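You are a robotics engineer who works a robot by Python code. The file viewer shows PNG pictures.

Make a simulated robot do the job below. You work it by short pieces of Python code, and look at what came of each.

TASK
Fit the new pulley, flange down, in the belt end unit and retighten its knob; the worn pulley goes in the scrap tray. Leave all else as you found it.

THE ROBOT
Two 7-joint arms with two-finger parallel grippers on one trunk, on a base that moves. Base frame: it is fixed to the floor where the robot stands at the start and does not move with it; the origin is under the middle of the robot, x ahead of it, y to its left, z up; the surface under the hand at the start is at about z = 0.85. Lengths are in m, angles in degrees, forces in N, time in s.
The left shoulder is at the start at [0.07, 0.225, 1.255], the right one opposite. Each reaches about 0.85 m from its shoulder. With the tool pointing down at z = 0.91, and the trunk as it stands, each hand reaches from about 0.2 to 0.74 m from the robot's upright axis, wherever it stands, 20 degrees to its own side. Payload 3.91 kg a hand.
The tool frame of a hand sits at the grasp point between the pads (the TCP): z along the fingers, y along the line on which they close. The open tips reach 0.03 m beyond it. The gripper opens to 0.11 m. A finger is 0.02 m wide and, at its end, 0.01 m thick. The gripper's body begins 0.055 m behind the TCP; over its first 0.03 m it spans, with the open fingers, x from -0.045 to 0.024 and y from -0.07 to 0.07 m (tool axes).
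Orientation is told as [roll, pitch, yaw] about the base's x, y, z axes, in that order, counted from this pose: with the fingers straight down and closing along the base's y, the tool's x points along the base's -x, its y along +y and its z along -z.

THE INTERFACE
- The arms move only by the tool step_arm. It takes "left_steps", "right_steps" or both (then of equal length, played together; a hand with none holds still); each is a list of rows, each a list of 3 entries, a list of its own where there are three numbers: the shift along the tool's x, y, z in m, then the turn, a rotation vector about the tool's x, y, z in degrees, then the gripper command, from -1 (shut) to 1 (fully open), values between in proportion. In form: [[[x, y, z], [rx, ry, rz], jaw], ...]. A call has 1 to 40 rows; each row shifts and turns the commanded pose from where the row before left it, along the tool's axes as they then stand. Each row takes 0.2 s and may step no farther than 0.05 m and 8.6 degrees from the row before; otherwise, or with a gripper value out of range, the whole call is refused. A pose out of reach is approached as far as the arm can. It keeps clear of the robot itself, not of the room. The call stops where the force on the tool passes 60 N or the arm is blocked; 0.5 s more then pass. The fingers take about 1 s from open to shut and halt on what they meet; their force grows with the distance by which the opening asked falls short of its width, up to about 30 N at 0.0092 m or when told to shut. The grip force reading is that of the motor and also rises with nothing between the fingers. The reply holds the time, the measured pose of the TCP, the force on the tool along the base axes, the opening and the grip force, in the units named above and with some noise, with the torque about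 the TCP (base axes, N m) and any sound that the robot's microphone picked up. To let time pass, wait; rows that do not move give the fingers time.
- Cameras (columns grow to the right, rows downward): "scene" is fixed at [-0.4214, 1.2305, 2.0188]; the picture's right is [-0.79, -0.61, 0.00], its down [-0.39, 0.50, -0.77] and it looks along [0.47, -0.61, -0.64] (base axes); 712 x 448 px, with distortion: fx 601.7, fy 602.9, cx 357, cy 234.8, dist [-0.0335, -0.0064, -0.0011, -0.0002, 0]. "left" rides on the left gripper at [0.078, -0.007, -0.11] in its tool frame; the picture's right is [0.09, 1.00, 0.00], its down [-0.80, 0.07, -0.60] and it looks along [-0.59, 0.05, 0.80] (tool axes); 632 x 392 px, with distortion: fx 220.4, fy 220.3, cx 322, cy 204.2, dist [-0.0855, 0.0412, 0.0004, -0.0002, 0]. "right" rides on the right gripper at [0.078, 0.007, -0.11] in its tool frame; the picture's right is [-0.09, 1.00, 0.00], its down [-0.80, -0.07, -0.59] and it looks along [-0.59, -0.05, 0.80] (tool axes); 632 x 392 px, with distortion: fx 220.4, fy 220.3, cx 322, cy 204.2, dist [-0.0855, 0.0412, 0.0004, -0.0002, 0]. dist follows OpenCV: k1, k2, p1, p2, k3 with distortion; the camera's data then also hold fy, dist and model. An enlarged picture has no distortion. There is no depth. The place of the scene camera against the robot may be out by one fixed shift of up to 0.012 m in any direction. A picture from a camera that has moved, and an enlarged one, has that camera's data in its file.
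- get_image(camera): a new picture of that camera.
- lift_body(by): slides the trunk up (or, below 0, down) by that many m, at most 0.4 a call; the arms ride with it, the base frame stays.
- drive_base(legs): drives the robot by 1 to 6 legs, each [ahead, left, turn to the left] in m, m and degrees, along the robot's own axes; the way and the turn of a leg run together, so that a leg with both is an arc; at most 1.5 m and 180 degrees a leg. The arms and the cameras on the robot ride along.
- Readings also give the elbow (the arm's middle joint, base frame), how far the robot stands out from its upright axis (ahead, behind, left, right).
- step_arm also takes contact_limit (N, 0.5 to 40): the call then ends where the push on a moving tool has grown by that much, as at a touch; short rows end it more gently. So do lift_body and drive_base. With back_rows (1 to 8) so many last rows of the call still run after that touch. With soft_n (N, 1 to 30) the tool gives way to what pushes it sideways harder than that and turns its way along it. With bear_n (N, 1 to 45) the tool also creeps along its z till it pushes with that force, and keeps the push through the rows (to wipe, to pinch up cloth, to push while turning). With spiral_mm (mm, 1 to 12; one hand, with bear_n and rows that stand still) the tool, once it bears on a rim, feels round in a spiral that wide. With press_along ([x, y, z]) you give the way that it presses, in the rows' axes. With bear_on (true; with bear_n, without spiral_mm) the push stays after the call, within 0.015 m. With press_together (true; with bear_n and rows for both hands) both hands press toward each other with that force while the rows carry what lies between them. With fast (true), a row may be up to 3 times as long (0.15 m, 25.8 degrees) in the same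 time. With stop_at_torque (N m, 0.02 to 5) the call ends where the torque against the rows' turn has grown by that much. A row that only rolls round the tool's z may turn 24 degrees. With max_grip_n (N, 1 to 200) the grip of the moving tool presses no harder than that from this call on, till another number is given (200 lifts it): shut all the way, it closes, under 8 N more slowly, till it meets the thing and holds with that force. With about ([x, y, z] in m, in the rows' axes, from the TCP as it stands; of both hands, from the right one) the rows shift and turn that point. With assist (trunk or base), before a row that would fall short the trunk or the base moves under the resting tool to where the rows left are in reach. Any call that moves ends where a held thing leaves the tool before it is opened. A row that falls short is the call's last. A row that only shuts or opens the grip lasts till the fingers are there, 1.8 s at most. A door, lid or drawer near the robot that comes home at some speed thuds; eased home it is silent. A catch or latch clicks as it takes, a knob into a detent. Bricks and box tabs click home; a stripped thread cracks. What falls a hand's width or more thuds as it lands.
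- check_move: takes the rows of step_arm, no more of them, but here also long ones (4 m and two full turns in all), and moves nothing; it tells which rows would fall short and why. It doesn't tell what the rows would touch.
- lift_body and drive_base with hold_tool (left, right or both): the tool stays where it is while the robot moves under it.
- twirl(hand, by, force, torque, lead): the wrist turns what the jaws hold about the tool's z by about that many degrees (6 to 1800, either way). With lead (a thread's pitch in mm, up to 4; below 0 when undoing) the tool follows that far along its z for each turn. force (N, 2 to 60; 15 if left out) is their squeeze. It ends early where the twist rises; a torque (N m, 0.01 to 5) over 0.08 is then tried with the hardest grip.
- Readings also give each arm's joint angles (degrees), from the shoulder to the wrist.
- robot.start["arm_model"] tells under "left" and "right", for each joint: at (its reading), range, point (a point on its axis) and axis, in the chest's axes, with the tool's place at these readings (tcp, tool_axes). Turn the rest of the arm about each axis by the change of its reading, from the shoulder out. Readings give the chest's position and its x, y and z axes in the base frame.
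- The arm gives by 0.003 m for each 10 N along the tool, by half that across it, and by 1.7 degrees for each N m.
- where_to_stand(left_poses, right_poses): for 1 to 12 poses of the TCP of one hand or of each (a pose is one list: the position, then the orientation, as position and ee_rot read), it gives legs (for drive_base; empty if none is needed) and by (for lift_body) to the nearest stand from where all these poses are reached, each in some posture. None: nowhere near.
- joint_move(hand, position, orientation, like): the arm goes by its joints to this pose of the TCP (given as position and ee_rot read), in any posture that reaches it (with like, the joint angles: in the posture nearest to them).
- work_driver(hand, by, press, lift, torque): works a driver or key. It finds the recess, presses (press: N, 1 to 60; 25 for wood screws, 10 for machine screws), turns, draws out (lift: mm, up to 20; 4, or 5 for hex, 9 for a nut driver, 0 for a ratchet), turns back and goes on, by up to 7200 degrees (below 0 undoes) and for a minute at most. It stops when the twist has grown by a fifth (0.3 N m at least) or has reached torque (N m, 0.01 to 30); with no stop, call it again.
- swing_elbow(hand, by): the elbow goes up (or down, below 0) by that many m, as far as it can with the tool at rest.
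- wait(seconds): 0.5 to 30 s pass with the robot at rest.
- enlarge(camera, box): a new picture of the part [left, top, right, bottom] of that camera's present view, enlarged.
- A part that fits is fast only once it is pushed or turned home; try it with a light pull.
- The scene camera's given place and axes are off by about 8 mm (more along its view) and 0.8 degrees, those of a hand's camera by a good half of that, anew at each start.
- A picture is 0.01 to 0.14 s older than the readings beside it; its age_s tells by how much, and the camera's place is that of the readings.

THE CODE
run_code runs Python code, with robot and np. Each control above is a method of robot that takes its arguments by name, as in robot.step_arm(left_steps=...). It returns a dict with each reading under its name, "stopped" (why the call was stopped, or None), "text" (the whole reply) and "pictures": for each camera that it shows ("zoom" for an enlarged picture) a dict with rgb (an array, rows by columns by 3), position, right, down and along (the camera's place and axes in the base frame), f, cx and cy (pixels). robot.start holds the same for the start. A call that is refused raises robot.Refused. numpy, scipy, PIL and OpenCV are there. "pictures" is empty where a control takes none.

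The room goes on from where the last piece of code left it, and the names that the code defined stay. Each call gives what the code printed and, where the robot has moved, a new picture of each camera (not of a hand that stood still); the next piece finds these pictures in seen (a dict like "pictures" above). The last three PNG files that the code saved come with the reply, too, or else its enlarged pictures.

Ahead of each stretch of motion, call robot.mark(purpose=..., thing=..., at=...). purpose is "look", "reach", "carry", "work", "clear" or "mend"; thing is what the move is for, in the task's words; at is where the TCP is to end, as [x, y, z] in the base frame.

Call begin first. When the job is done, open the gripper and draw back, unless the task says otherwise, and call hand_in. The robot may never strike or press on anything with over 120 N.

Request:
begin()

```text
The code runs in /workdir/runs/start0.
time_s: 0.0
left_position: [0.4319, 0.3799, 1.2665]
left_ee_rot: [-0.2, 0.1, 0.0]
left_contact_force: [-0.3, 0.7, -1.2]
left_torque: [0.01, 0.0, 0.0]
left_grip_width: 0.11
left_grasp_force: 0.0
left_joint angles: [-8.9, 146.4, 16.0, 94.2, -83.9, 55.2, 110.7]
left_elbow: [0.128, 0.3872, 1.5011]
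right_position: [0.4415, 0.0399, 1.1367]
right_ee_rot: [-0.1, -0.1, -0.1]
right_contact_force: [-0.5, 0.2, 0.3]
right_torque: [-0.03, 0.04, 0.0]
right_grip_width: 0.1099
right_grasp_force: 0.0
right_joint angles: [142.1, -0.2, -123.8, 96.0, -50.1, 48.3, -172.1]
right_elbow: [0.264, -0.2074, 1.4849]
trunk travel left (down, up): [-0.75, 0.19]
robot x, y, heading: [0.0013, -0.0012, 0.1]
stands out: [0.488, 0.265, 0.463, 0.288]
chest position: [0.0042, 0.0025, 1.2558]
chest axes: [[1.0, 0.0, -0.0036], [0.0, 1.0, -0.0017], [0.0036, 0.0017, 1.0]]
at 0 s; pictures: scene, right, left
```

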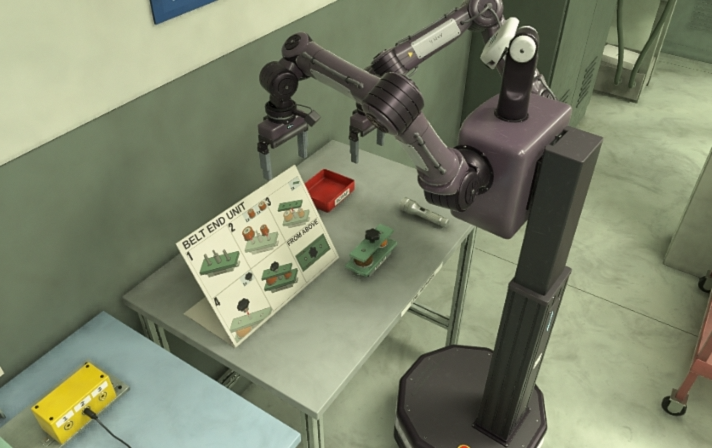

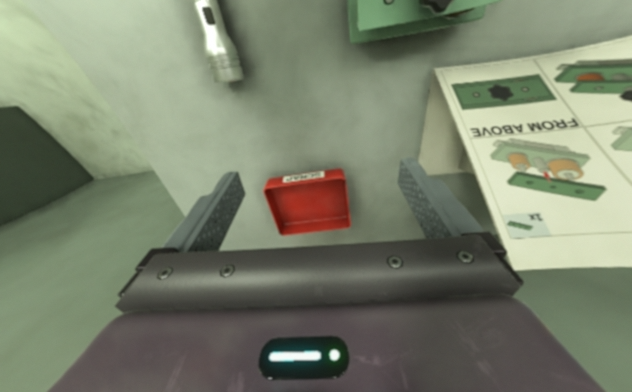

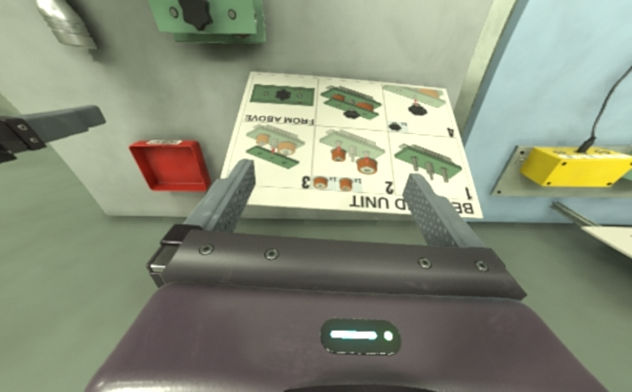

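```python
from PIL import Image
import cv2, json
def save(p,name,scale=1):
    im=Image.fromarray(p['rgb'] if isinstance(p,dict) else p)
    if scale!=1: im=im.resize((int(im.width*scale),int(im.height*scale)),Image.LANCZOS)
    im.save(name)
print({k:(v if k not in('pictures',) else None) for k,v in robot.start.items()})
r=robot.enlarge(camera='scene',box=[170,160,350,350]); save(r['pictures']['zoom'],'a.png')
print({k:v for k,v in r['pictures']['zoom'].items() if k!='rgb'}, r['pictures']['zoom']['rgb'].shape)
r=robot.enlarge(camera='scene',box=[330,205,420,290]); save(r['pictures']['zoom'],'b.png')
r=robot.enlarge(camera='left',box=[210,60,490,230]); save(r['pictures']['zoom']['rgb'][::-1,::-1],'c.png')
```

```text
{'stopped': None, 'text': 'time_s: 0.0\nleft_position: [0.4319, 0.3799, 1.2665]\nleft_ee_rot: [-0.2, 0.1, 0.0]\nleft_contact_force: [-0.3, 0.7, -1.2]\nleft_torque: [0.01, 0.0, 0.0]\nleft_grip_width: 0.11\nleft_grasp_force: 0.0\nleft_joint angles: [-8.9, 146.4, 16.0, 94.2, -83.9, 55.2, 110.7]\nleft_elbow: [0.128, 0.3872, 1.5011]\nright_position: [0.4415, 0.0399, 1.1367]\nright_ee_rot: [-0.1, -0.1, -0.1]\nright_contact_force: [-0.5, 0.2, 0.3]\nright_torque: [-0.03, 0.04, 0.0]\nright_grip_width: 0.1099\nright_grasp_force: 0.0\nright_joint angles: [142.1, -0.2, -123.8, 96.0, -50.1, 48.3, -172.1]\nright_elbow: [0.264, -0.2074, 1.4849]\ntrunk travel left (down, up): [-0.75, 0.19]\nrobot x, y, heading: [0.0013, -0.0012, 0.1]\nstands out: [0.488, 0.265, 0.463, 0.288]\nchest position: [0.0042, 0.0025, 1.2558]\nchest axes: [[1.0, 0.0, -0.0036], [0.0, 1.0, -0.0017], [0.0036, 0.0017, 1.0]]', 'time_s': 0.0, 'left_position': [0.4319, 0.3799, 1.2665], 'left_ee_rot': [-0.2, 0.1, 0.0], 'left_contact_force': [-0.3, 0.7, -1.2], 'left_torque': [0.01, 0.0, 0.0], 'left_grip_width':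 0.11, 'left_grasp_force': 0.0, 'left_joint angles': [-8.9, 146.4, 16.0, 94.2, -83.9, 55.2, 110.7], 'left_elbow': [0.128, 0.3872, 1.5011], 'right_position': [0.4415, 0.0399, 1.1367], 'right_ee_rot': [-0.1, -0.1, -0.1], 'right_contact_force': [-0.5, 0.2, 0.3], 'right_torque': [-0.03, 0.04, 0.0], 'right_grip_width': 0.1099, 'right_grasp_force': 0.0, 'right_joint angles': [142.1, -0.2, -123.8, 96.0, -50.1, 48.3, -172.1], 'right_elbow': [0.264, -0.2074, 1.4849], 'trunk travel left (down, up)': [-0.75, 0.19], 'robot x, y, heading': [0.0013, -0.0012, 0.1], 'stands out': [0.488, 0.265, 0.463, 0.288], 'chest position': [0.0042, 0.0025, 1.2558], 'chest axes': [[1.0, 0.0, -0.0036], [0.0, 1.0, -0.0017], [0.0036, 0.0017, 1.0]], 'pictures': None, 'arm_model': {'left': {'at': [-8.85, 146.45, 15.95, 94.18, -83.89, 55.23, 110.66], 'range': [[-66.0, 170.0], [-23.0, 147.0], [-147.0, 147.0], [2.0, 144.0], [-84.0, 84.0], [-115.0, 115.0], [-172.0, 172.0]], 'point': [[0.0655, 0.1529, 0.0007], [0.0655, 0.2229, 0.0008], [0.0768, 0.2725, 0.075], [0.1226, 0.3837, 0.2484], [0.4006, 0.3178, 0.2492], [0.4226, 0.3755, 0.2066], [0.4229, 0.3755, 0.1516]], 'axis': [[0.0, -1.0, -0.0017], [0.9886, 0.0003, -0.1503], [-0.1253, -0.5513, -0.8248], [0.1918, 0.8022, -0.5654], [-0.1959, -0.5332, -0.823], [-0.9358, 0.3525, -0.0056], [-0.0062, -0.0006, 1.0]], 'slides': [False, False, False, False, False, False, False], 'tcp': [0.4237, 0.3756, 0.0166], 'tool_axes': [[-1.0, -0.0003, -0.0062], [-0.0003, 1.0, 0.0006], [0.0062, 0.0006, -1.0]]}, 'right': {'at': [142.09, -0.25, -123.77, 96.0, -50.11, 48.3, -172.08], 'range': [[-66.0, 170.0], [-23.0, 147.0], [-147.0, 147.0], [2.0, 144.0], [-84.0, 84.0], [-115.0, 115.0], [-172.0, 172.0]], 'point': [[0.0655, -0.1571, 0.0002], [0.0655, -0.2271, 0.0001], [0.1206, -0.2268, 0.0713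], [0.2578, -0.2095, 0.2306], [0.3766, 0.0279, 0.1252], [0.4324, 0.0358, 0.0757], [0.4328, 0.0359, 0.0207]], 'axis': [[0.0, -1.0, -0.0017], [0.7911, 0.001, -0.6116], [0.6116, 0.003, 0.7911], [-0.6591, 0.555, 0.5075], [0.6541, 0.09, 0.7511], [-0.1379, 0.9904, 0.0014], [0.0064, 0.0023, -1.0]], 'slides': [False, False, False, False, False, False, False], 'tcp': [0.4336, 0.0362, -0.1143], 'tool_axes': [[-1.0, -0.0001, -0.0064], [-0.0001, 1.0, 0.0023], [0.0064, 0.0023, -1.0]]}}}
{'position': array([-0.4214,  1.2305,  2.0188]), 'right': array([-0.7925, -0.6099,  0.    ]), 'down': array([-0.3876,  0.5037, -0.7721]), 'along': array([ 0.4709, -0.6119, -0.6355]), 'f': 1418.5, 'cx': 585.6, 'cy': 176.4, 'age_s': 0.073} (449, 712, 3)
at 0 s; pictures: a.png, b.png, c.png
```

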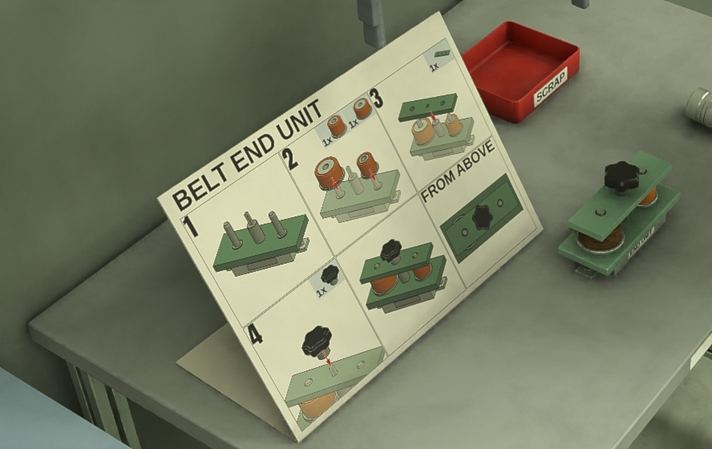

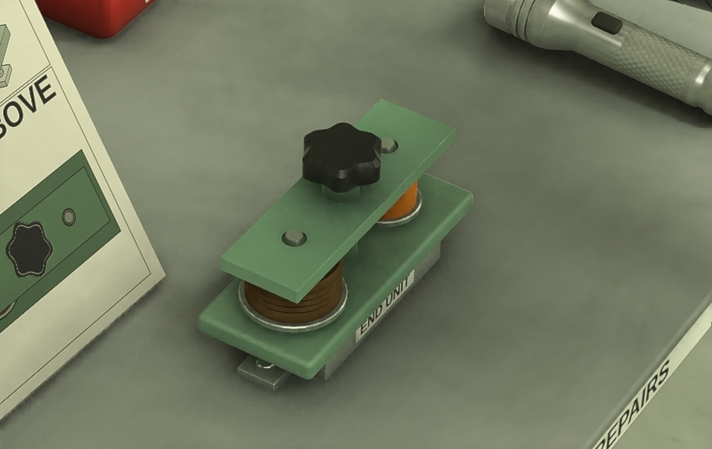

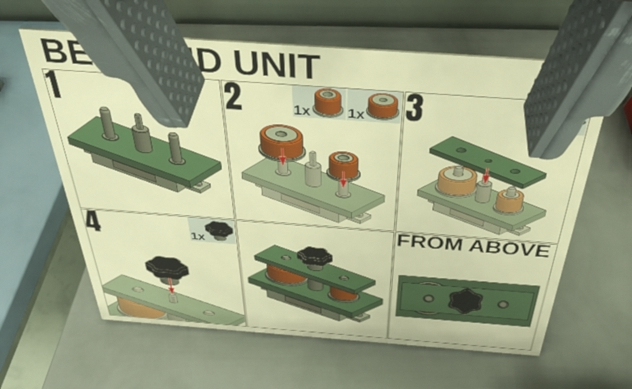

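```python
r=robot.enlarge(camera='scene',box=[290,120,490,260]); save(r['pictures']['zoom'],'a.png')
r=robot.enlarge(camera='right',box=[0,0,330,200]); save(r['pictures']['zoom'],'b.png')
r=robot.enlarge(camera='scene',box=[100,200,480,448]); save(r['pictures']['zoom'],'c.png')
```

```text
at 0 s; pictures: a.png, b.png, c.png
```

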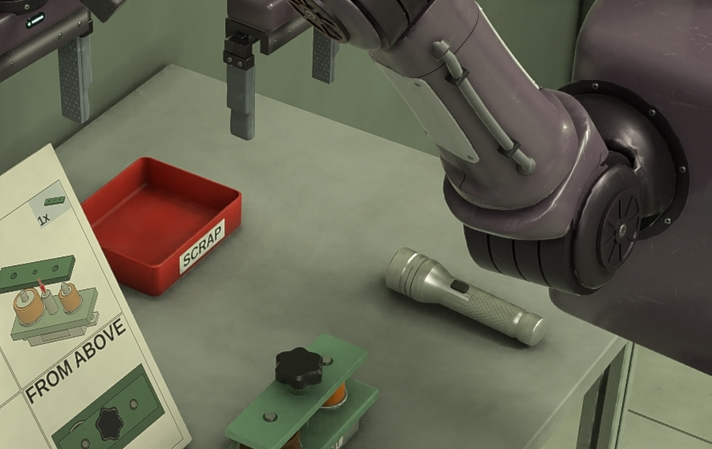

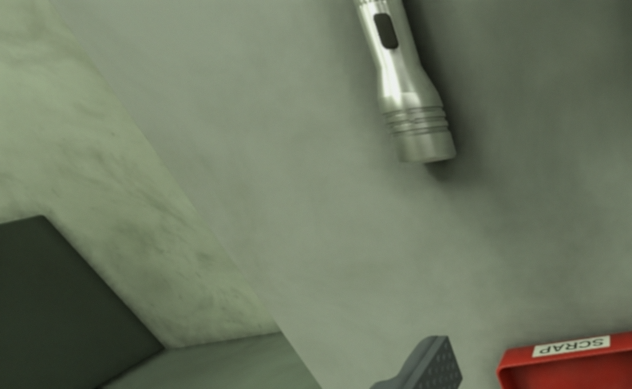

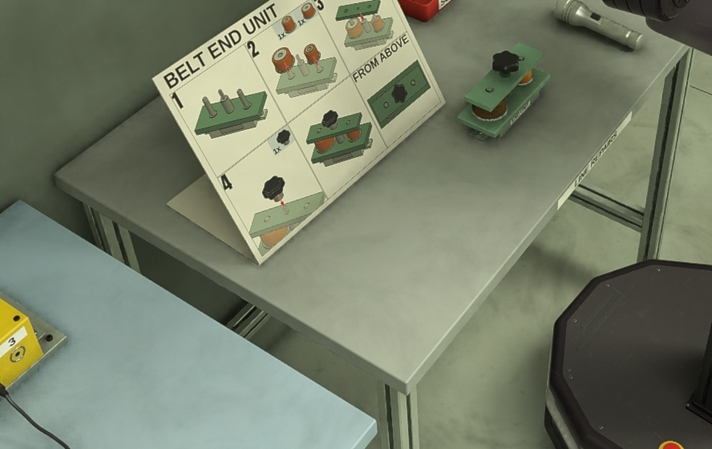

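```python
r=robot.enlarge(camera='scene',box=[0,290,240,448]); save(r['pictures']['zoom'],'a.png')
r=robot.enlarge(camera='left',box=[430,0,632,300]); save(r['pictures']['zoom'],'b.png')
r=robot.enlarge(camera='scene',box=[500,0,712,448]); save(r['pictures']['zoom'],'c.png')
```

```text
at 0 s; pictures: a.png, b.png, c.png
```

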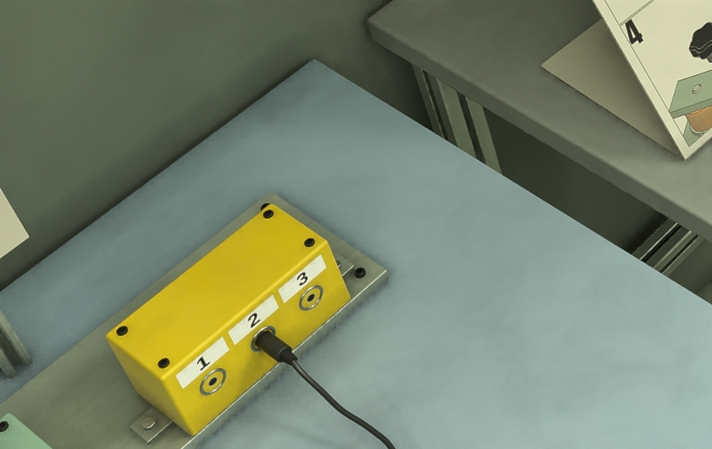

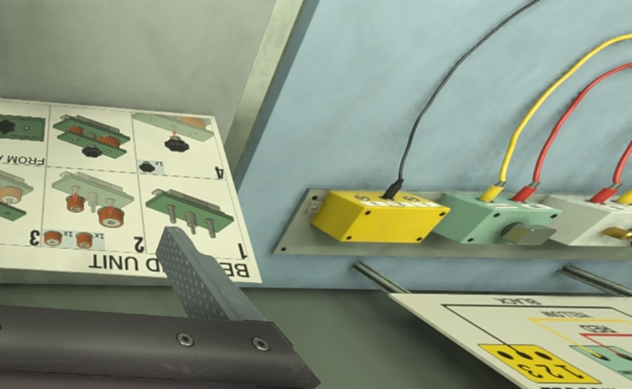

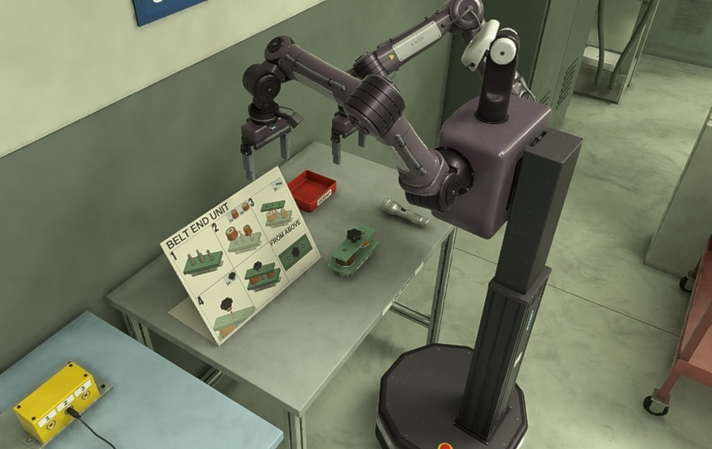

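```python
S0={c:robot.get_image(camera=c)['pictures'][c] for c in('scene','left','right')}
for c in S0: print(c,{k:v for k,v in S0[c].items() if k!='rgb'})
def camK(p):
    K=np.array([[p['f'],0,p['cx']],[0,p.get('fy',p['f']),p['cy']],[0,0,1.]])
    d=np.array(p.get('dist',[0,0,0,0,0]),float)
    R=np.array([p['right'],p['down'],p['along']],float)
    return K,d,R,np.array(p['position'],float)
def proj(p,X):
    K,d,R,t=camK(p); X=np.atleast_2d(X).astype(float)
    Y=(X-t)@R.T
    x=Y[:,0]/Y[:,2]; y=Y[:,1]/Y[:,2]; r2=x*x+y*y
    k=1+d[0]*r2+d[1]*r2**2+d[4]*r2**3
    xd=x*k+2*d[2]*x*y+d[3]*(r2+2*x*x); yd=y*k+d[2]*(r2+2*y*y)+2*d[3]*x*y
    uv=np.stack([K[0,0]*xd+K[0,2],K[1,1]*yd+K[1,2]],1)
    uv[Y[:,2]<=0]=-1e4
    return uv
def ray(p,u,v):
    K,d,R,t=camK(p)
    n=cv2.undistortPointsIter(np.array([[[u,v]]],float),K,d,None,None,(cv2.TERM_CRITERIA_COUNT|cv2.TERM_CRITERIA_EPS,100,1e-9))[0,0]
    w=R.T@np.array([n[0],n[1],1]); return t,w/np.linalg.norm(w)
def onz(p,u,v,z):
    t,w=ray(p,u,v); return t+w*(z-t[2])/w[2]
def tri(obs):
    A=np.zeros((3,3));b=np.zeros(3);rs=[]
    for p,u,v in obs:
        t,w=ray(p,u,v);M=np.eye(3)-np.outer(w,w);A+=M;b+=M@t;rs.append((t,M))
    X=np.linalg.solve(A,b); return X,[float(np.linalg.norm(M@(X-t))) for t,M in rs]
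def ortho(p,z,xr,yr,res):
    xs=np.arange(xr[1],xr[0],-res); ys=np.arange(yr[1],yr[0],-res)
    XX,YY=np.meshgrid(xs,ys,indexing='ij')
    uv=proj(p,np.stack([XX.ravel(),YY.ravel(),np.full(XX.size,z)],1)).astype(np.float32)
    return cv2.remap(p['rgb'],uv[:,0].reshape(XX.shape),uv[:,1].reshape(XX.shape),cv2.INTER_CUBIC)
for c,n in zip(S0,'abc'):
    im=ortho(S0[c],0.85,(0.1,0.9),(-0.5,0.7),0.0015)
    for x in np.arange(0.1,0.9,0.1):
        for y in np.arange(-0.5,0.7,0.1):
            cv2.circle(im,(int((0.7-y)/0.0015),int((0.9-x)/0.0015)),2,(0,0,255) if abs(y)>0.01 else (255,0,255),-1)
    save(im,n+'.png')
```

```text
scene {'position': array([-0.4214,  1.2305,  2.0188]), 'right': array([-0.7925, -0.6099,  0.    ]), 'down': array([-0.3876,  0.5037, -0.7721]), 'along': array([ 0.4709, -0.6119, -0.6355]), 'f': 601.7, 'cx': 357.0, 'cy': 234.8, 'fy': 602.9, 'dist': array([-0.0335, -0.0064, -0.0011, -0.0002,  0.    ]), 'model': 'radial', 'age_s': 0.073}
left {'position': array([0.3552, 0.3725, 1.3774]), 'right': array([-0.0893,  0.996 , -0.0018]), 'down': array([0.8015, 0.0729, 0.5934]), 'along': array([ 0.5912,  0.0515, -0.8048]), 'f': 220.4, 'cx': 322.0, 'cy': 204.2, 'fy': 220.3, 'dist': array([-0.0855,  0.0412,  0.0004, -0.0002,  0.    ]), 'model': 'radial', 'age_s': 0.033}
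right {'position': array([0.3631, 0.0462, 1.248 ]), 'right': array([ 8.87e-02,  9.96e-01, -8.00e-04]), 'down': array([ 0.8007, -0.0709,  0.5949]), 'along': array([ 0.5925, -0.0534, -0.8038]), 'f': 220.4, 'cx': 322.0, 'cy': 204.2, 'fy': 220.3, 'dist': array([-0.0855,  0.0412,  0.0004, -0.0002,  0.    ]), 'model': 'radial', 'age_s': 0.021}
at 0 s; pictures: a.png, b.png, c.png
```

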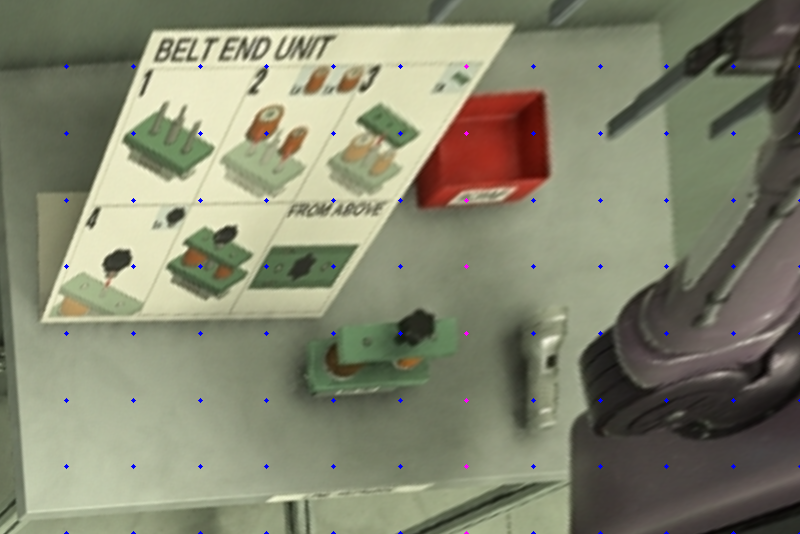

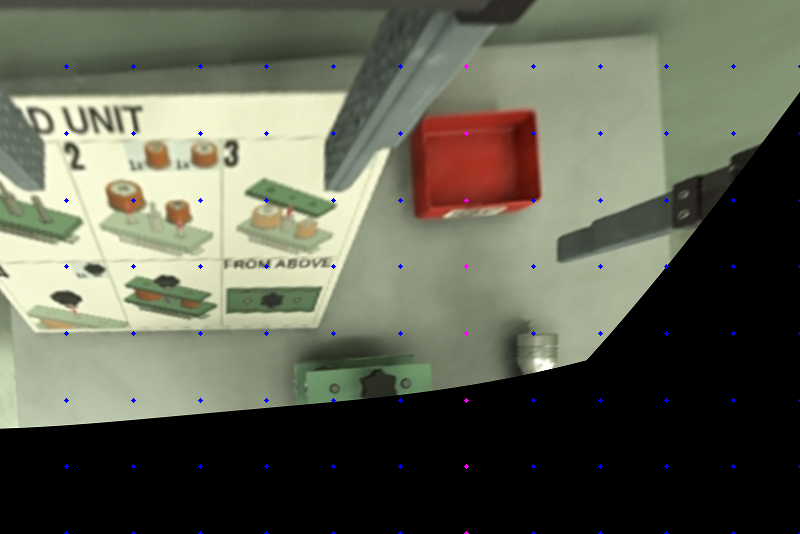

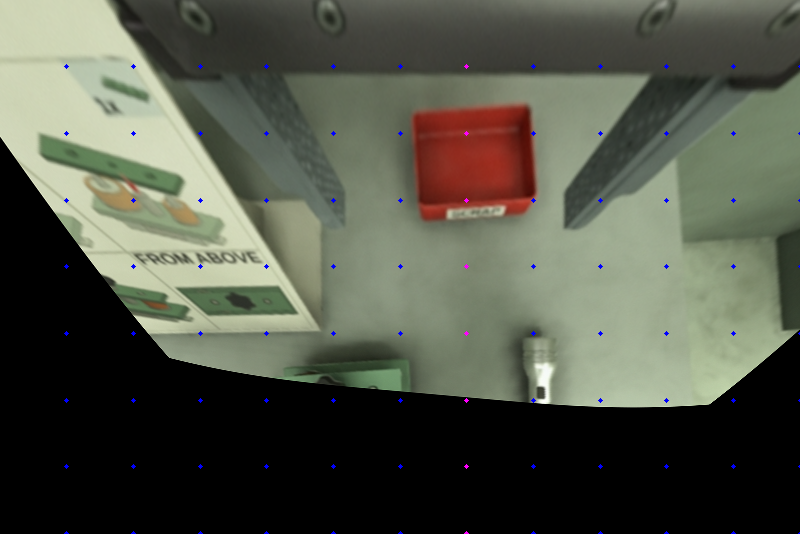

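```python
def zoom(cam,box,name,flip=False):
    p=robot.enlarge(camera=cam,box=[int(b) for b in box])['pictures']['zoom']
    save(p['rgb'][::-1,::-1] if flip else p['rgb'],name); return p
za=zoom('scene',[390,170,500,240],'a.png')
zb=zoom('scene',[560,250,712,448],'b.png')
zc=zoom('right',[330,0,632,190],'c.png')
```

```text
at 0 s; pictures: a.png, b.png, c.png
```

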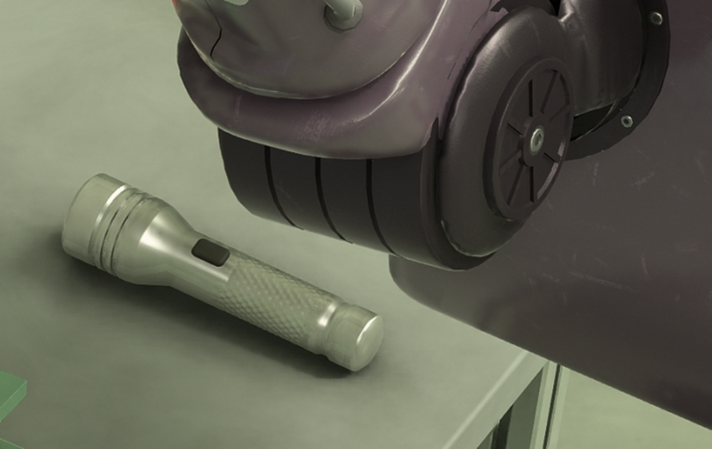

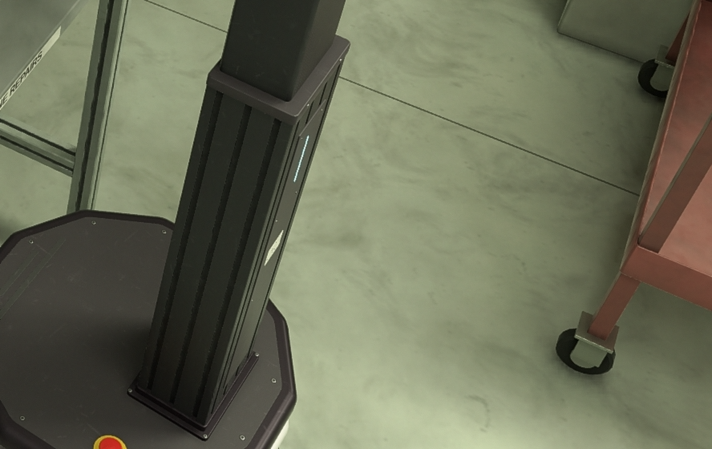

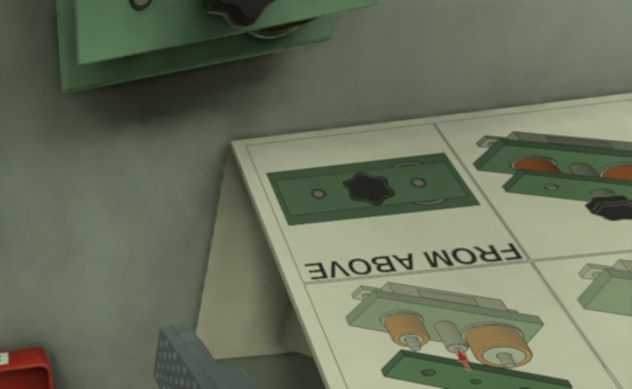

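```python
za=zoom('scene',[335,218,410,282],'a.png')
zb=zoom('left',[140,0,280,60],'b.png')
zc=zoom('right',[340,0,510,60],'c.png')
for z in (za,zb,zc): print({k:v for k,v in z.items() if k!='rgb'})
```

```text
{'position': array([-0.4214,  1.2305,  2.0188]), 'right': array([-0.7925, -0.6099,  0.    ]), 'down': array([-0.3876,  0.5037, -0.7721]), 'along': array([ 0.4709, -0.6119, -0.6355]), 'f': 4225.3, 'cx': 246.9, 'cy': 117.8, 'age_s': 0.073}
{'position': array([0.3552, 0.3725, 1.3774]), 'right': array([-0.0893,  0.996 , -0.0018]), 'down': array([0.8015, 0.0729, 0.5934]), 'along': array([ 0.5912,  0.0515, -0.8048]), 'f': 949.1, 'cx': 819.0, 'cy': 976.6, 'age_s': 0.033}
{'position': array([0.3631, 0.0462, 1.248 ]), 'right': array([ 8.87e-02,  9.96e-01, -8.00e-04]), 'down': array([ 0.8007, -0.0709,  0.5949]), 'along': array([ 0.5925, -0.0534, -0.8038]), 'f': 782.7, 'cx': -66.1, 'cy': 839.3, 'age_s': 0.021}
at 0 s; pictures: a.png, b.png, c.png
```

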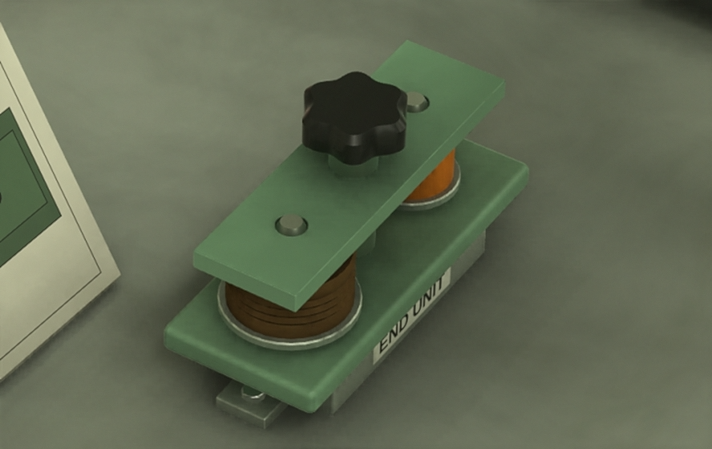

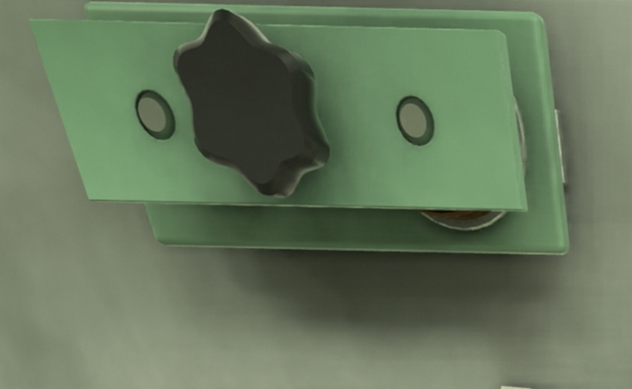

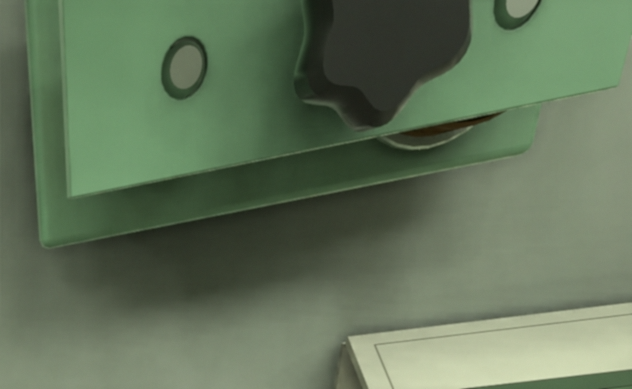

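```python
np.set_printoptions(precision=4,suppress=True)
pts={'shaft_small':[(za,416,100),(zb,151,108),(zc,186,66)],
'shaft_big':[(za,291,222),(zb,412,118),(zc,522,0)],
'plate_far_right':[(za,407,40),(zb,89,199),(zc,71,195)],
'plate_far_left':[(za,194,251),(zb,521,210),(zc,618,86)],
'base_far_left':[(za,164,328),(zb,565,251),(zc,533,152)],
'knob':[(za,355,106),(zb,243,98)],
'cardcorner':[(za,120,274),(zc,347,338)]}
for k,o in pts.items():
    print(k,tri(o), tri(o[1:]) if len(o)>2 else '')
```

```text
shaft_small (array([0.3299, 0.1296, 0.9287]), [0.007908711703174852, 0.003926952038681647, 0.0083058457799676]) (array([0.3253, 0.1268, 0.9162]), [0.0027061875712655484, 0.0027061875712655536])
shaft_big (array([0.3243, 0.2222, 0.9294]), [0.00744156728671926, 0.002835068136315045, 0.007495056562599276]) (array([0.3202, 0.2216, 0.92  ]), [0.002421203758965105, 0.0024212037589651076])
plate_far_right (array([0.3572, 0.097 , 0.926 ]), [0.008520692200202759, 0.003890777497803163, 0.00915365387128229]) (array([0.3531, 0.0929, 0.9122]), [0.0032640319199872, 0.0032640319199871677])
plate_far_left (array([0.3455, 0.2579, 0.9274]), [0.007051880613166312, 0.002331666152033827, 0.007607856299356191]) (array([0.3421, 0.2579, 0.9188]), [0.003047563224838519, 0.0030475632248386695])
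base_far_left (array([0.3569, 0.2635, 0.8841]), [0.007126912934792159, 0.0028953174328076943, 0.007445748217920853]) (array([0.3536, 0.2639, 0.8736]), [0.0025476283880174738, 0.002547628388017478])
knob (array([0.3268, 0.1866, 0.9692]), [0.0014081150142409733, 0.0014081150142409996]) 
cardcorner (array([0.412 , 0.2218, 0.8554]), [0.007744899815312422, 0.007744899815312315])
at 0 s; pictures: none, as the robot has not moved
```

```python
from scipy.spatial.transform import Rotation as Rot, Slerp
from scipy.interpolate import CubicSpline, PchipInterpolator
R0=np.diag([-1.,1,-1])
def Rof(rpy): return Rot.from_euler('xyz',rpy,degrees=True).as_matrix()@R0
def rpyof(R): return Rot.from_matrix(R@R0.T).as_euler('xyz',degrees=True)
last=dict(robot.start)
JAW={'left':1.0,'right':1.0}
def pose(h,r=None):
    r=r or last
    return np.array(r[h+'_position'],float),Rof(r[h+'_ee_rot'])
def jw(w): return float(np.clip(w/0.055-1,-1,1))
def path(h,wps,step=0.035,astep=7.5,n=None,blend=0.03,start=None):
    """wps: list of (pos,rpy,jaw). Returns poses along a corner-rounded path."""
    p0,Ra=start or pose(h)
    P=[p0]+[np.array(w[0],float) for w in wps]
    Rs=[Ra]+[Rof(w[1]) if np.shape(w[1])==(3,) else np.array(w[1]) for w in wps]
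    J=[JAW[h]]
    for w in wps: J.append(J[-1] if len(w)<3 or w[2] is None else w[2])
    c=[max(np.linalg.norm(P[i+1]-P[i])/step,np.degrees(Rot.from_matrix(Rs[i].T@Rs[i+1]).magnitude())/astep,1e-3) for i in range(len(wps))]
    s=np.concatenate([[0],np.cumsum(c)])
    N=n or max(1,int(np.ceil(s[-1]-1e-6)))
    sl=Slerp(s,Rot.from_matrix(Rs)); P=np.array(P)
    lin=lambda t:np.array([np.interp(t,s,P[:,k]) for k in range(3)])
    out=[]
    for t in np.linspace(0,s[-1],N+1)[1:]:
        p=lin(t)
        for i in range(1,len(wps)):
            la=np.linalg.norm(P[i]-P[i-1]);lb=np.linalg.norm(P[i+1]-P[i])
            if min(la,lb)<1e-4 or blend<=0: continue
            ta=s[i]-c[i-1]*min(blend/la,0.5);tb=s[i]+c[i]*min(blend/lb,0.5)
            if ta<t<tb:
                u=(t-ta)/(tb-ta); p=(1-u)**2*lin(ta)+2*u*(1-u)*P[i]+u*u*lin(tb)
        out.append((p,sl(min(t,s[-1])).as_matrix(),float(np.interp(t,s,J))))
    return out
def rows_of(h,poses,start=None):
    p,R=start or pose(h); rows=[]
    for q,Q,j in poses:
        rows.append([(R.T@(q-p)).tolist(),Rot.from_matrix(R.T@Q).as_rotvec(degrees=True).tolist(),j]); p,R=q,Q
    return rows
def show(r,hs=('left','right')):
    print('t',r['time_s'],'stopped:',r['stopped'])
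    for h in hs:
        print(' ',h,r[h+'_position'],r[h+'_ee_rot'],'F',r[h+'_contact_force'],'T',r[h+'_torque'],'w',r[h+'_grip_width'],'g',r[h+'_grasp_force'],'q',r[h+'_joint angles'],'elb',r[h+'_elbow'])
    known=('time_s','left_','right_','trunk travel','robot x','stands out','chest ')
    for l in r['text'].split('\n'):
        if not l.startswith(known): print('  >>',l)
def plan(left=None,right=None,**k):
    W={h:w for h,w in(('left',left),('right',right)) if w}
    n=k.pop('n',None) or max(len(path(h,w,**k)) for h,w in W.items())
    return {h+'_steps':rows_of(h,path(h,w,n=n,**k)) for h,w in W.items()}
def run(st,**k):
    global last
    r=robot.step_arm(**st,**k); last=r
    hs=[h for h in('left','right') if h+'_steps' in st]
    for h in hs: JAW[h]=st[h+'_steps'][-1][2]
    show(r,hs); return r
st=plan(left=[([0.323,0.175,1.04],[0,0,0],jw(0.075))],right=[([0.33,-0.17,1.08],[0,0,-30],None)])
print(len(st['left_steps'])); print(robot.check_move(**st)['text'])
for yaw in(-60,-30,30):
    print(yaw,robot.check_move(**plan(left=[([0.323,0.175,1.04],[0,0,yaw]),([0.323,0.175,0.95],[0,0,yaw])]))['text'])
```

```text
10
left hand would fall short: row 10 (row 10: joint 5, 7 at its end (1 is at the shoulder); short by 0.012 m and 0.0 degrees; the last pose is in reach with the trunk moved by 0.05 m; with assist the robot looks for a place from which the rows are in reach)
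-60 every row is in reach
-30 every row is in reach
30 left hand would fall short: row 6, 7, 8, 9, 10, 11, 12 (row 6: joint 7 at its end (1 is at the shoulder); short by 0.003 m and 0.0 degrees; another posture of the arm reaches the last pose; with assist the robot looks for a place from which the rows are in reach)
at 0 s; pictures: scene
```

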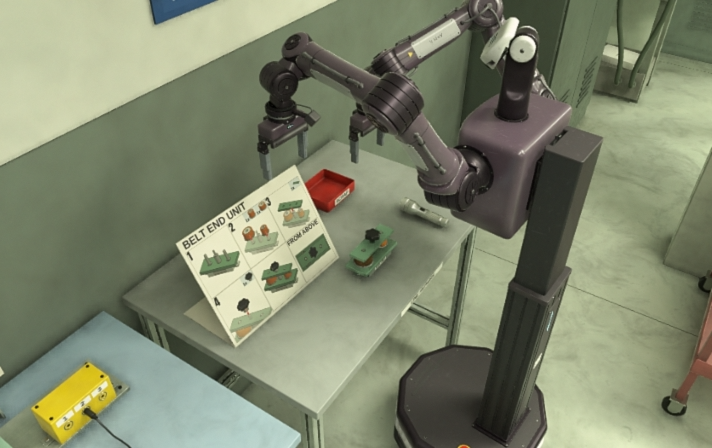

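```python
L=np.array([onz(zb,u,v,0.95) for u,v in[(220,12),(177,58),(197,150),(266,185),(314,148),(292,62)]])
c=L.mean(0);print(c,[(round(np.hypot(*(l-c)[:2]),4),round(np.degrees(np.arctan2((l-c)[1],(l-c)[0])),1)) for l in L])
print('card top R',tri([(S0['scene'],296,166),(S0['right'],512,268)]))
print('card top L',tri([(S0['scene'],176,243),(S0['left'],482,218)]))
st=plan(left=[([0.323,0.175,1.04],[0,0,-90],jw(0.075))],right=[([0.38,-0.14,1.08],[0,0,-87],None)])
print(len(st['left_steps'])); print(robot.check_move(**st)['text'])
```

```text
[0.3262 0.1767 0.95  ] [(np.float64(0.0219), np.float64(-174.7)), (np.float64(0.0213), np.float64(-116.6)), (np.float64(0.0235), np.float64(-55.4)), (np.float64(0.0207), np.float64(4.9)), (np.float64(0.0225), np.float64(65.8)), (np.float64(0.0217), np.float64(123.3))]
card top R (array([0.5631, 0.2256, 1.1126]), [0.0009683868479814769, 0.0009683868479815679])
card top L (array([0.5531, 0.6461, 1.12  ]), [0.003940240437765309, 0.003940240437765194])
13
every row is in reach
at 0 s; pictures: scene
```

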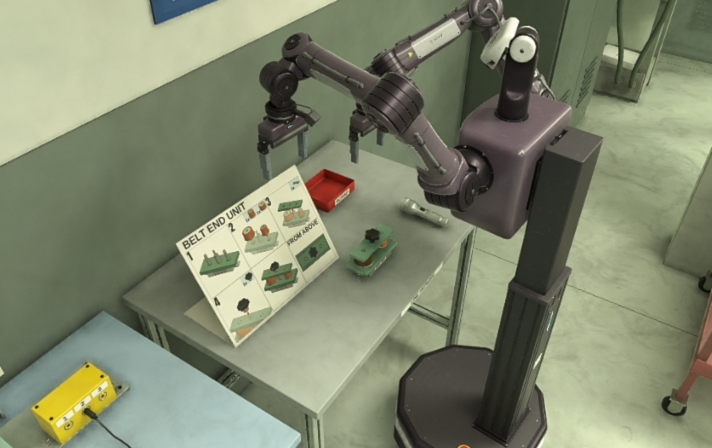

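```python
st=plan(left=[([0.324,0.176,1.03],[0,0,-115.5],jw(0.075))],right=[([0.38,-0.14,1.08],[0,0,-87],None)],astep=8.2)
print(robot.check_move(**st)['text'])
robot.mark(purpose='reach',thing='knob of the belt end unit',at=[0.324,0.176,1.03])
r=run(st)
```

```text
every row is in reach
t 4.6 stopped: None
  left [0.3249, 0.177, 1.0306] [0.2, -0.1, -115.5] F [-0.6, 0.1, -1.2] T [-0.01, 0.0, 0.03] w 0.0742 g 0.0 q [-41.0, 135.6, 47.5, 140.4, -61.7, 17.3, 62.1] elb [0.2299, 0.4244, 1.418]
  right [0.3792, -0.1409, 1.0797] [-0.1, 0.0, -86.8] F [0.6, 0.1, 0.4] T [0.01, 0.03, 0.02] w 0.1099 g 0.1 q [138.6, 36.3, -124.9, 127.5, -64.5, 28.1, -97.5] elb [0.2467, -0.3898, 1.4312]
  >> left joints allow a turn about the tool's z of: [230.0, -110.0]
  >> right joints allow a turn about the tool's z of: [270.0, -80.0]
at 5 s; pictures: scene, right, left
```

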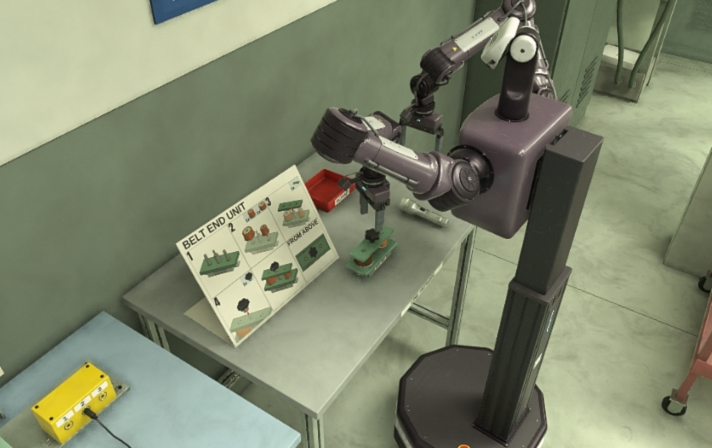

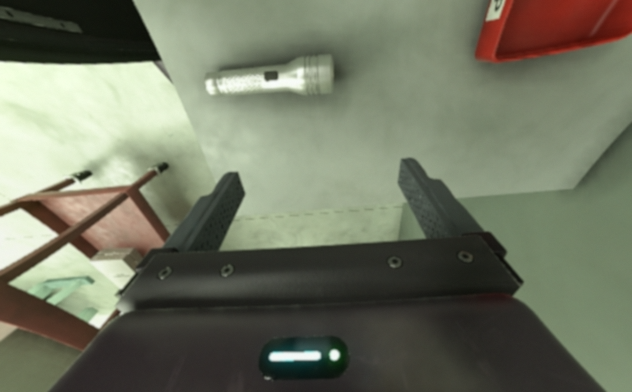

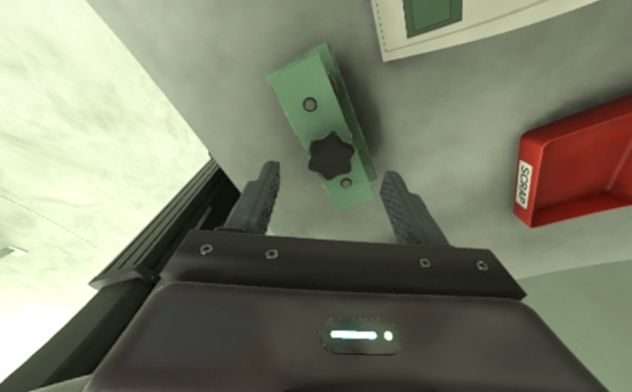

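```python
S1=dict(seen)
z1=zoom('right',[0,150,240,330],'a.png',True)
z2=zoom('right',[70,230,170,292],'b.png',True)
z3=zoom('left',[220,30,430,220],'c.png')
for z in (z1,z2,z3): print({k:v for k,v in z.items() if k!='rgb'})
```

```text
{'position': array([ 0.3829, -0.0636,  1.1919]), 'right': array([ 0.9994, -0.0319, -0.0021]), 'down': array([-0.0244, -0.8041,  0.5941]), 'along': array([-0.0207, -0.5937, -0.8045]), 'f': 456.4, 'cx': 733.3, 'cy': 117.5, 'age_s': 0.04}
{'position': array([ 0.3829, -0.0636,  1.1919]), 'right': array([ 0.9994, -0.0319, -0.0021]), 'down': array([-0.0244, -0.8041,  0.5941]), 'along': array([-0.0207, -0.5937, -0.8045]), 'f': 1319.1, 'cx': 1569.8, 'cy': -159.9, 'age_s': 0.04}
{'position': array([0.3534, 0.2505, 1.1405]), 'right': array([ 0.9371, -0.3493,  0.0021]), 'down': array([-0.2817, -0.7521,  0.5957]), 'along': array([-0.2065, -0.5588, -0.8032]), 'f': 431.9, 'cx': 309.6, 'cy': 357.7, 'age_s': 0.018}
at 5 s; pictures: a.png, b.png, c.png
```

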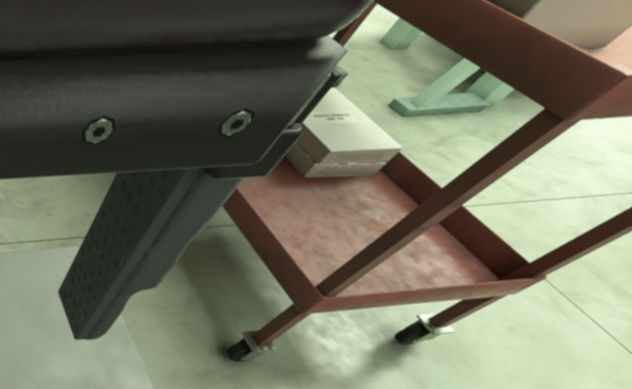

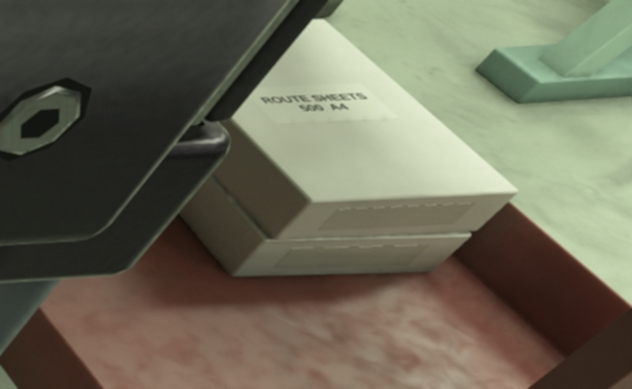

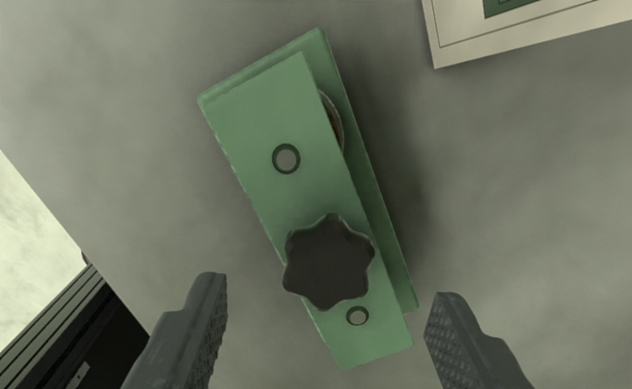

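```python
z1=zoom('right',[0,268,200,392],'a.png',True)
z2=zoom('scene',[110,200,300,320],'b.png')
z4=zoom('left',[0,170,355,392],'c.png',True)
```

```text
at 5 s; pictures: a.png, b.png, c.png
```

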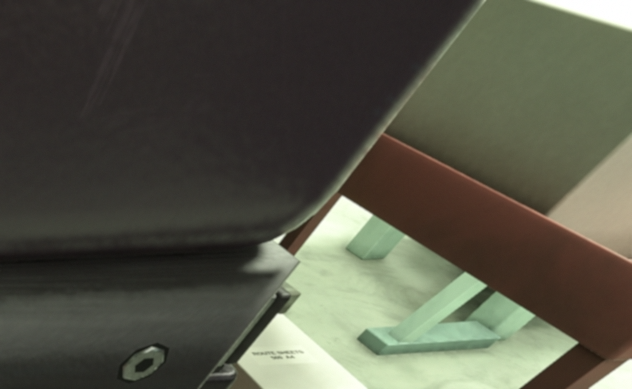

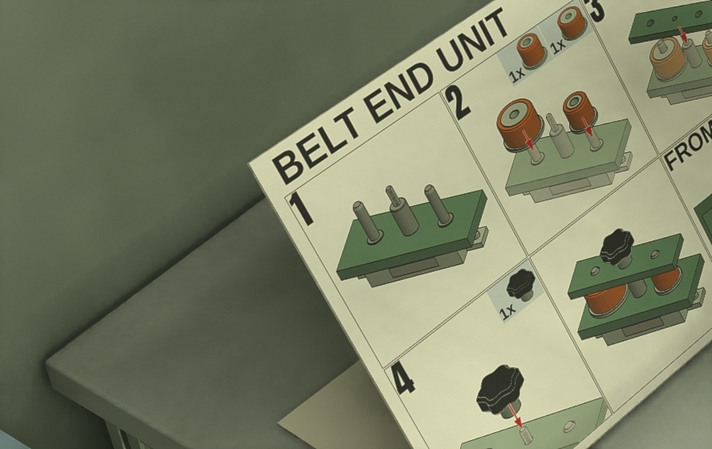

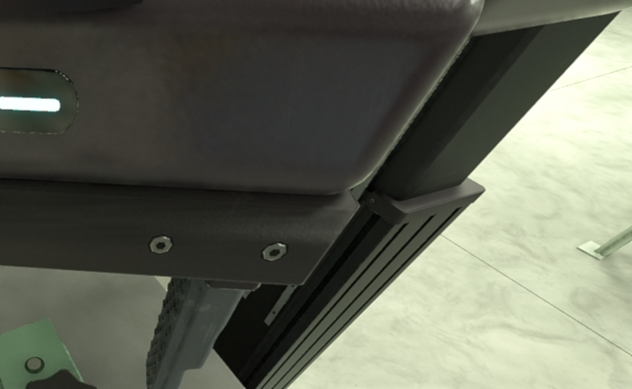

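```python
z1=zoom('scene',[500,0,712,134],'a.png')
z2=zoom('scene',[340,240,500,340],'b.png')
z4=zoom('scene',[160,300,396,448],'c.png')
```

```text
at 5 s; pictures: a.png, b.png, c.png
```

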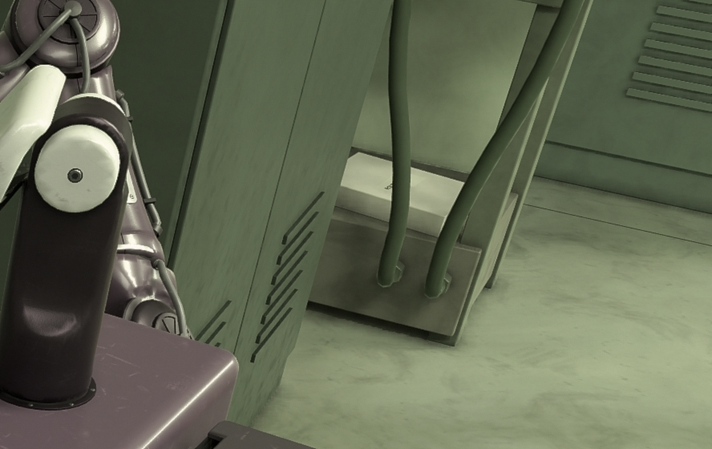

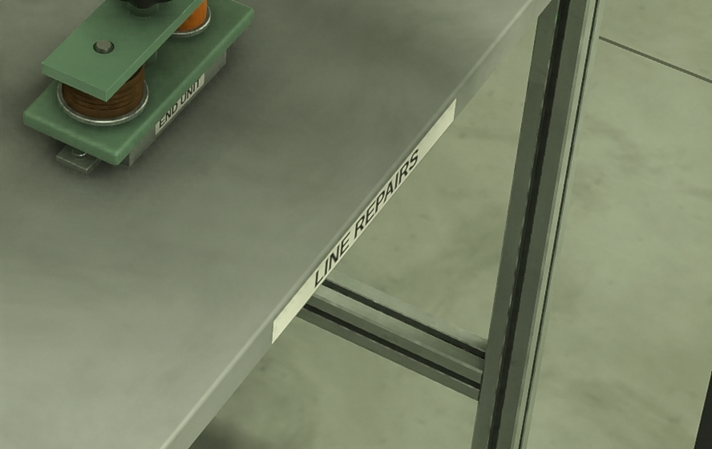

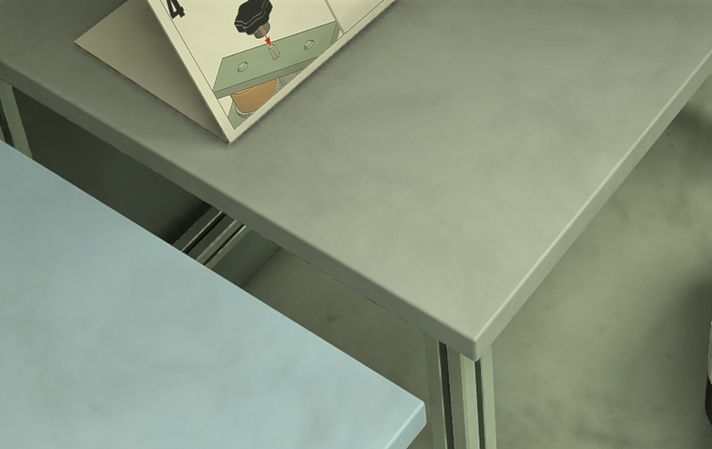

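```python
print('leg',onz(S1['left'],17,251,0))
for uv in[(163,167),(85,177)]: print('trolley wheel',onz(S1['right'],*uv,0.03))
for uv in[(672,410),(705,287),(667,262),(490,200)]: print('scene floor',onz(S1['scene'],*uv,0.0))
z1=zoom('left',[0,200,150,293],'a.png',True)
z2=zoom('left',[0,0,250,155],'b.png',True)
```

```text
leg [-2.2856 -0.14    0.    ]
trolley wheel [-0.5959 -0.6128  0.03  ]
trolley wheel [-1.1223 -0.6636  0.03  ]
scene floor [-0.5719 -0.61    0.    ]
scene floor [-0.5009 -1.4236  0.    ]
scene floor [-0.299  -1.4963  0.    ]
scene floor [ 0.6644 -1.4209  0.    ]
at 5 s; pictures: a.png, b.png
```

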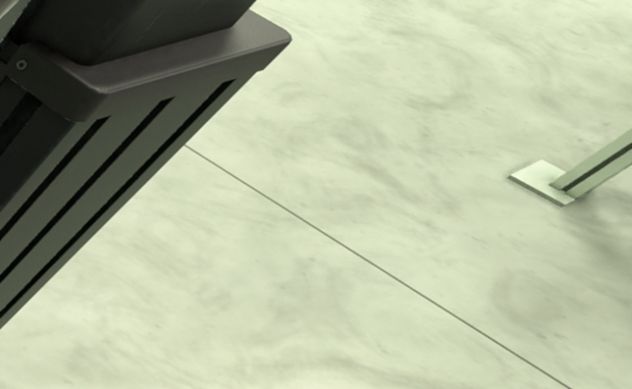

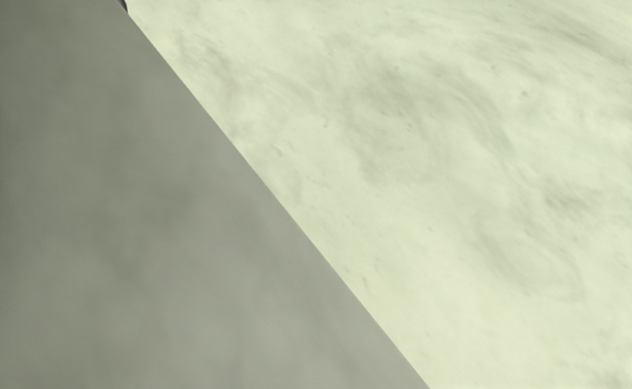

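```python
z3b=zoom('left',[285,125,385,195],'a.png')
z3c=zoom('left',[255,35,365,120],'b.png')
z3f=zoom('left',[220,140,450,260],'c.png')
for z in (z3b,z3c,z3f): print({k:v for k,v in z.items() if k in('f','cx','cy')})
p,R=pose('left')
im=z3f['rgb'].copy()
for sy in(-1,1):
    for x in(-0.01,0.01):
        for z in(0.03,0.0):
            uv=proj(z3f,p+R@[x,sy*0.0371,z])[0]; cv2.circle(im,(int(round(uv[0])),int(round(uv[1]))),2,(255,0,0),-1);print(sy,x,z,uv)
save(im,'c.png',2)
```

```text
{'f': 1202.5, 'cx': 243.4, 'cy': 439.7}
{'f': 940.2, 'cx': 369.5, 'cy': 753.4}
{'f': 589.1, 'cx': 279.0, 'cy': 206.4}
-1 -0.01 0.03 [138.1264 153.6598]
-1 -0.01 0.0 [113.5556 219.9189]
-1 0.01 0.03 [133.9762  87.2506]
-1 0.01 0.0 [106.3364 147.0868]
1 -0.01 0.03 [401.7956 173.5833]
1 -0.01 0.0 [422.3596 241.4376]
1 0.01 0.03 [417.8383 110.3218]
1 0.01 0.0 [443.2078 172.6628]
at 5 s; pictures: a.png, b.png, c.png
```

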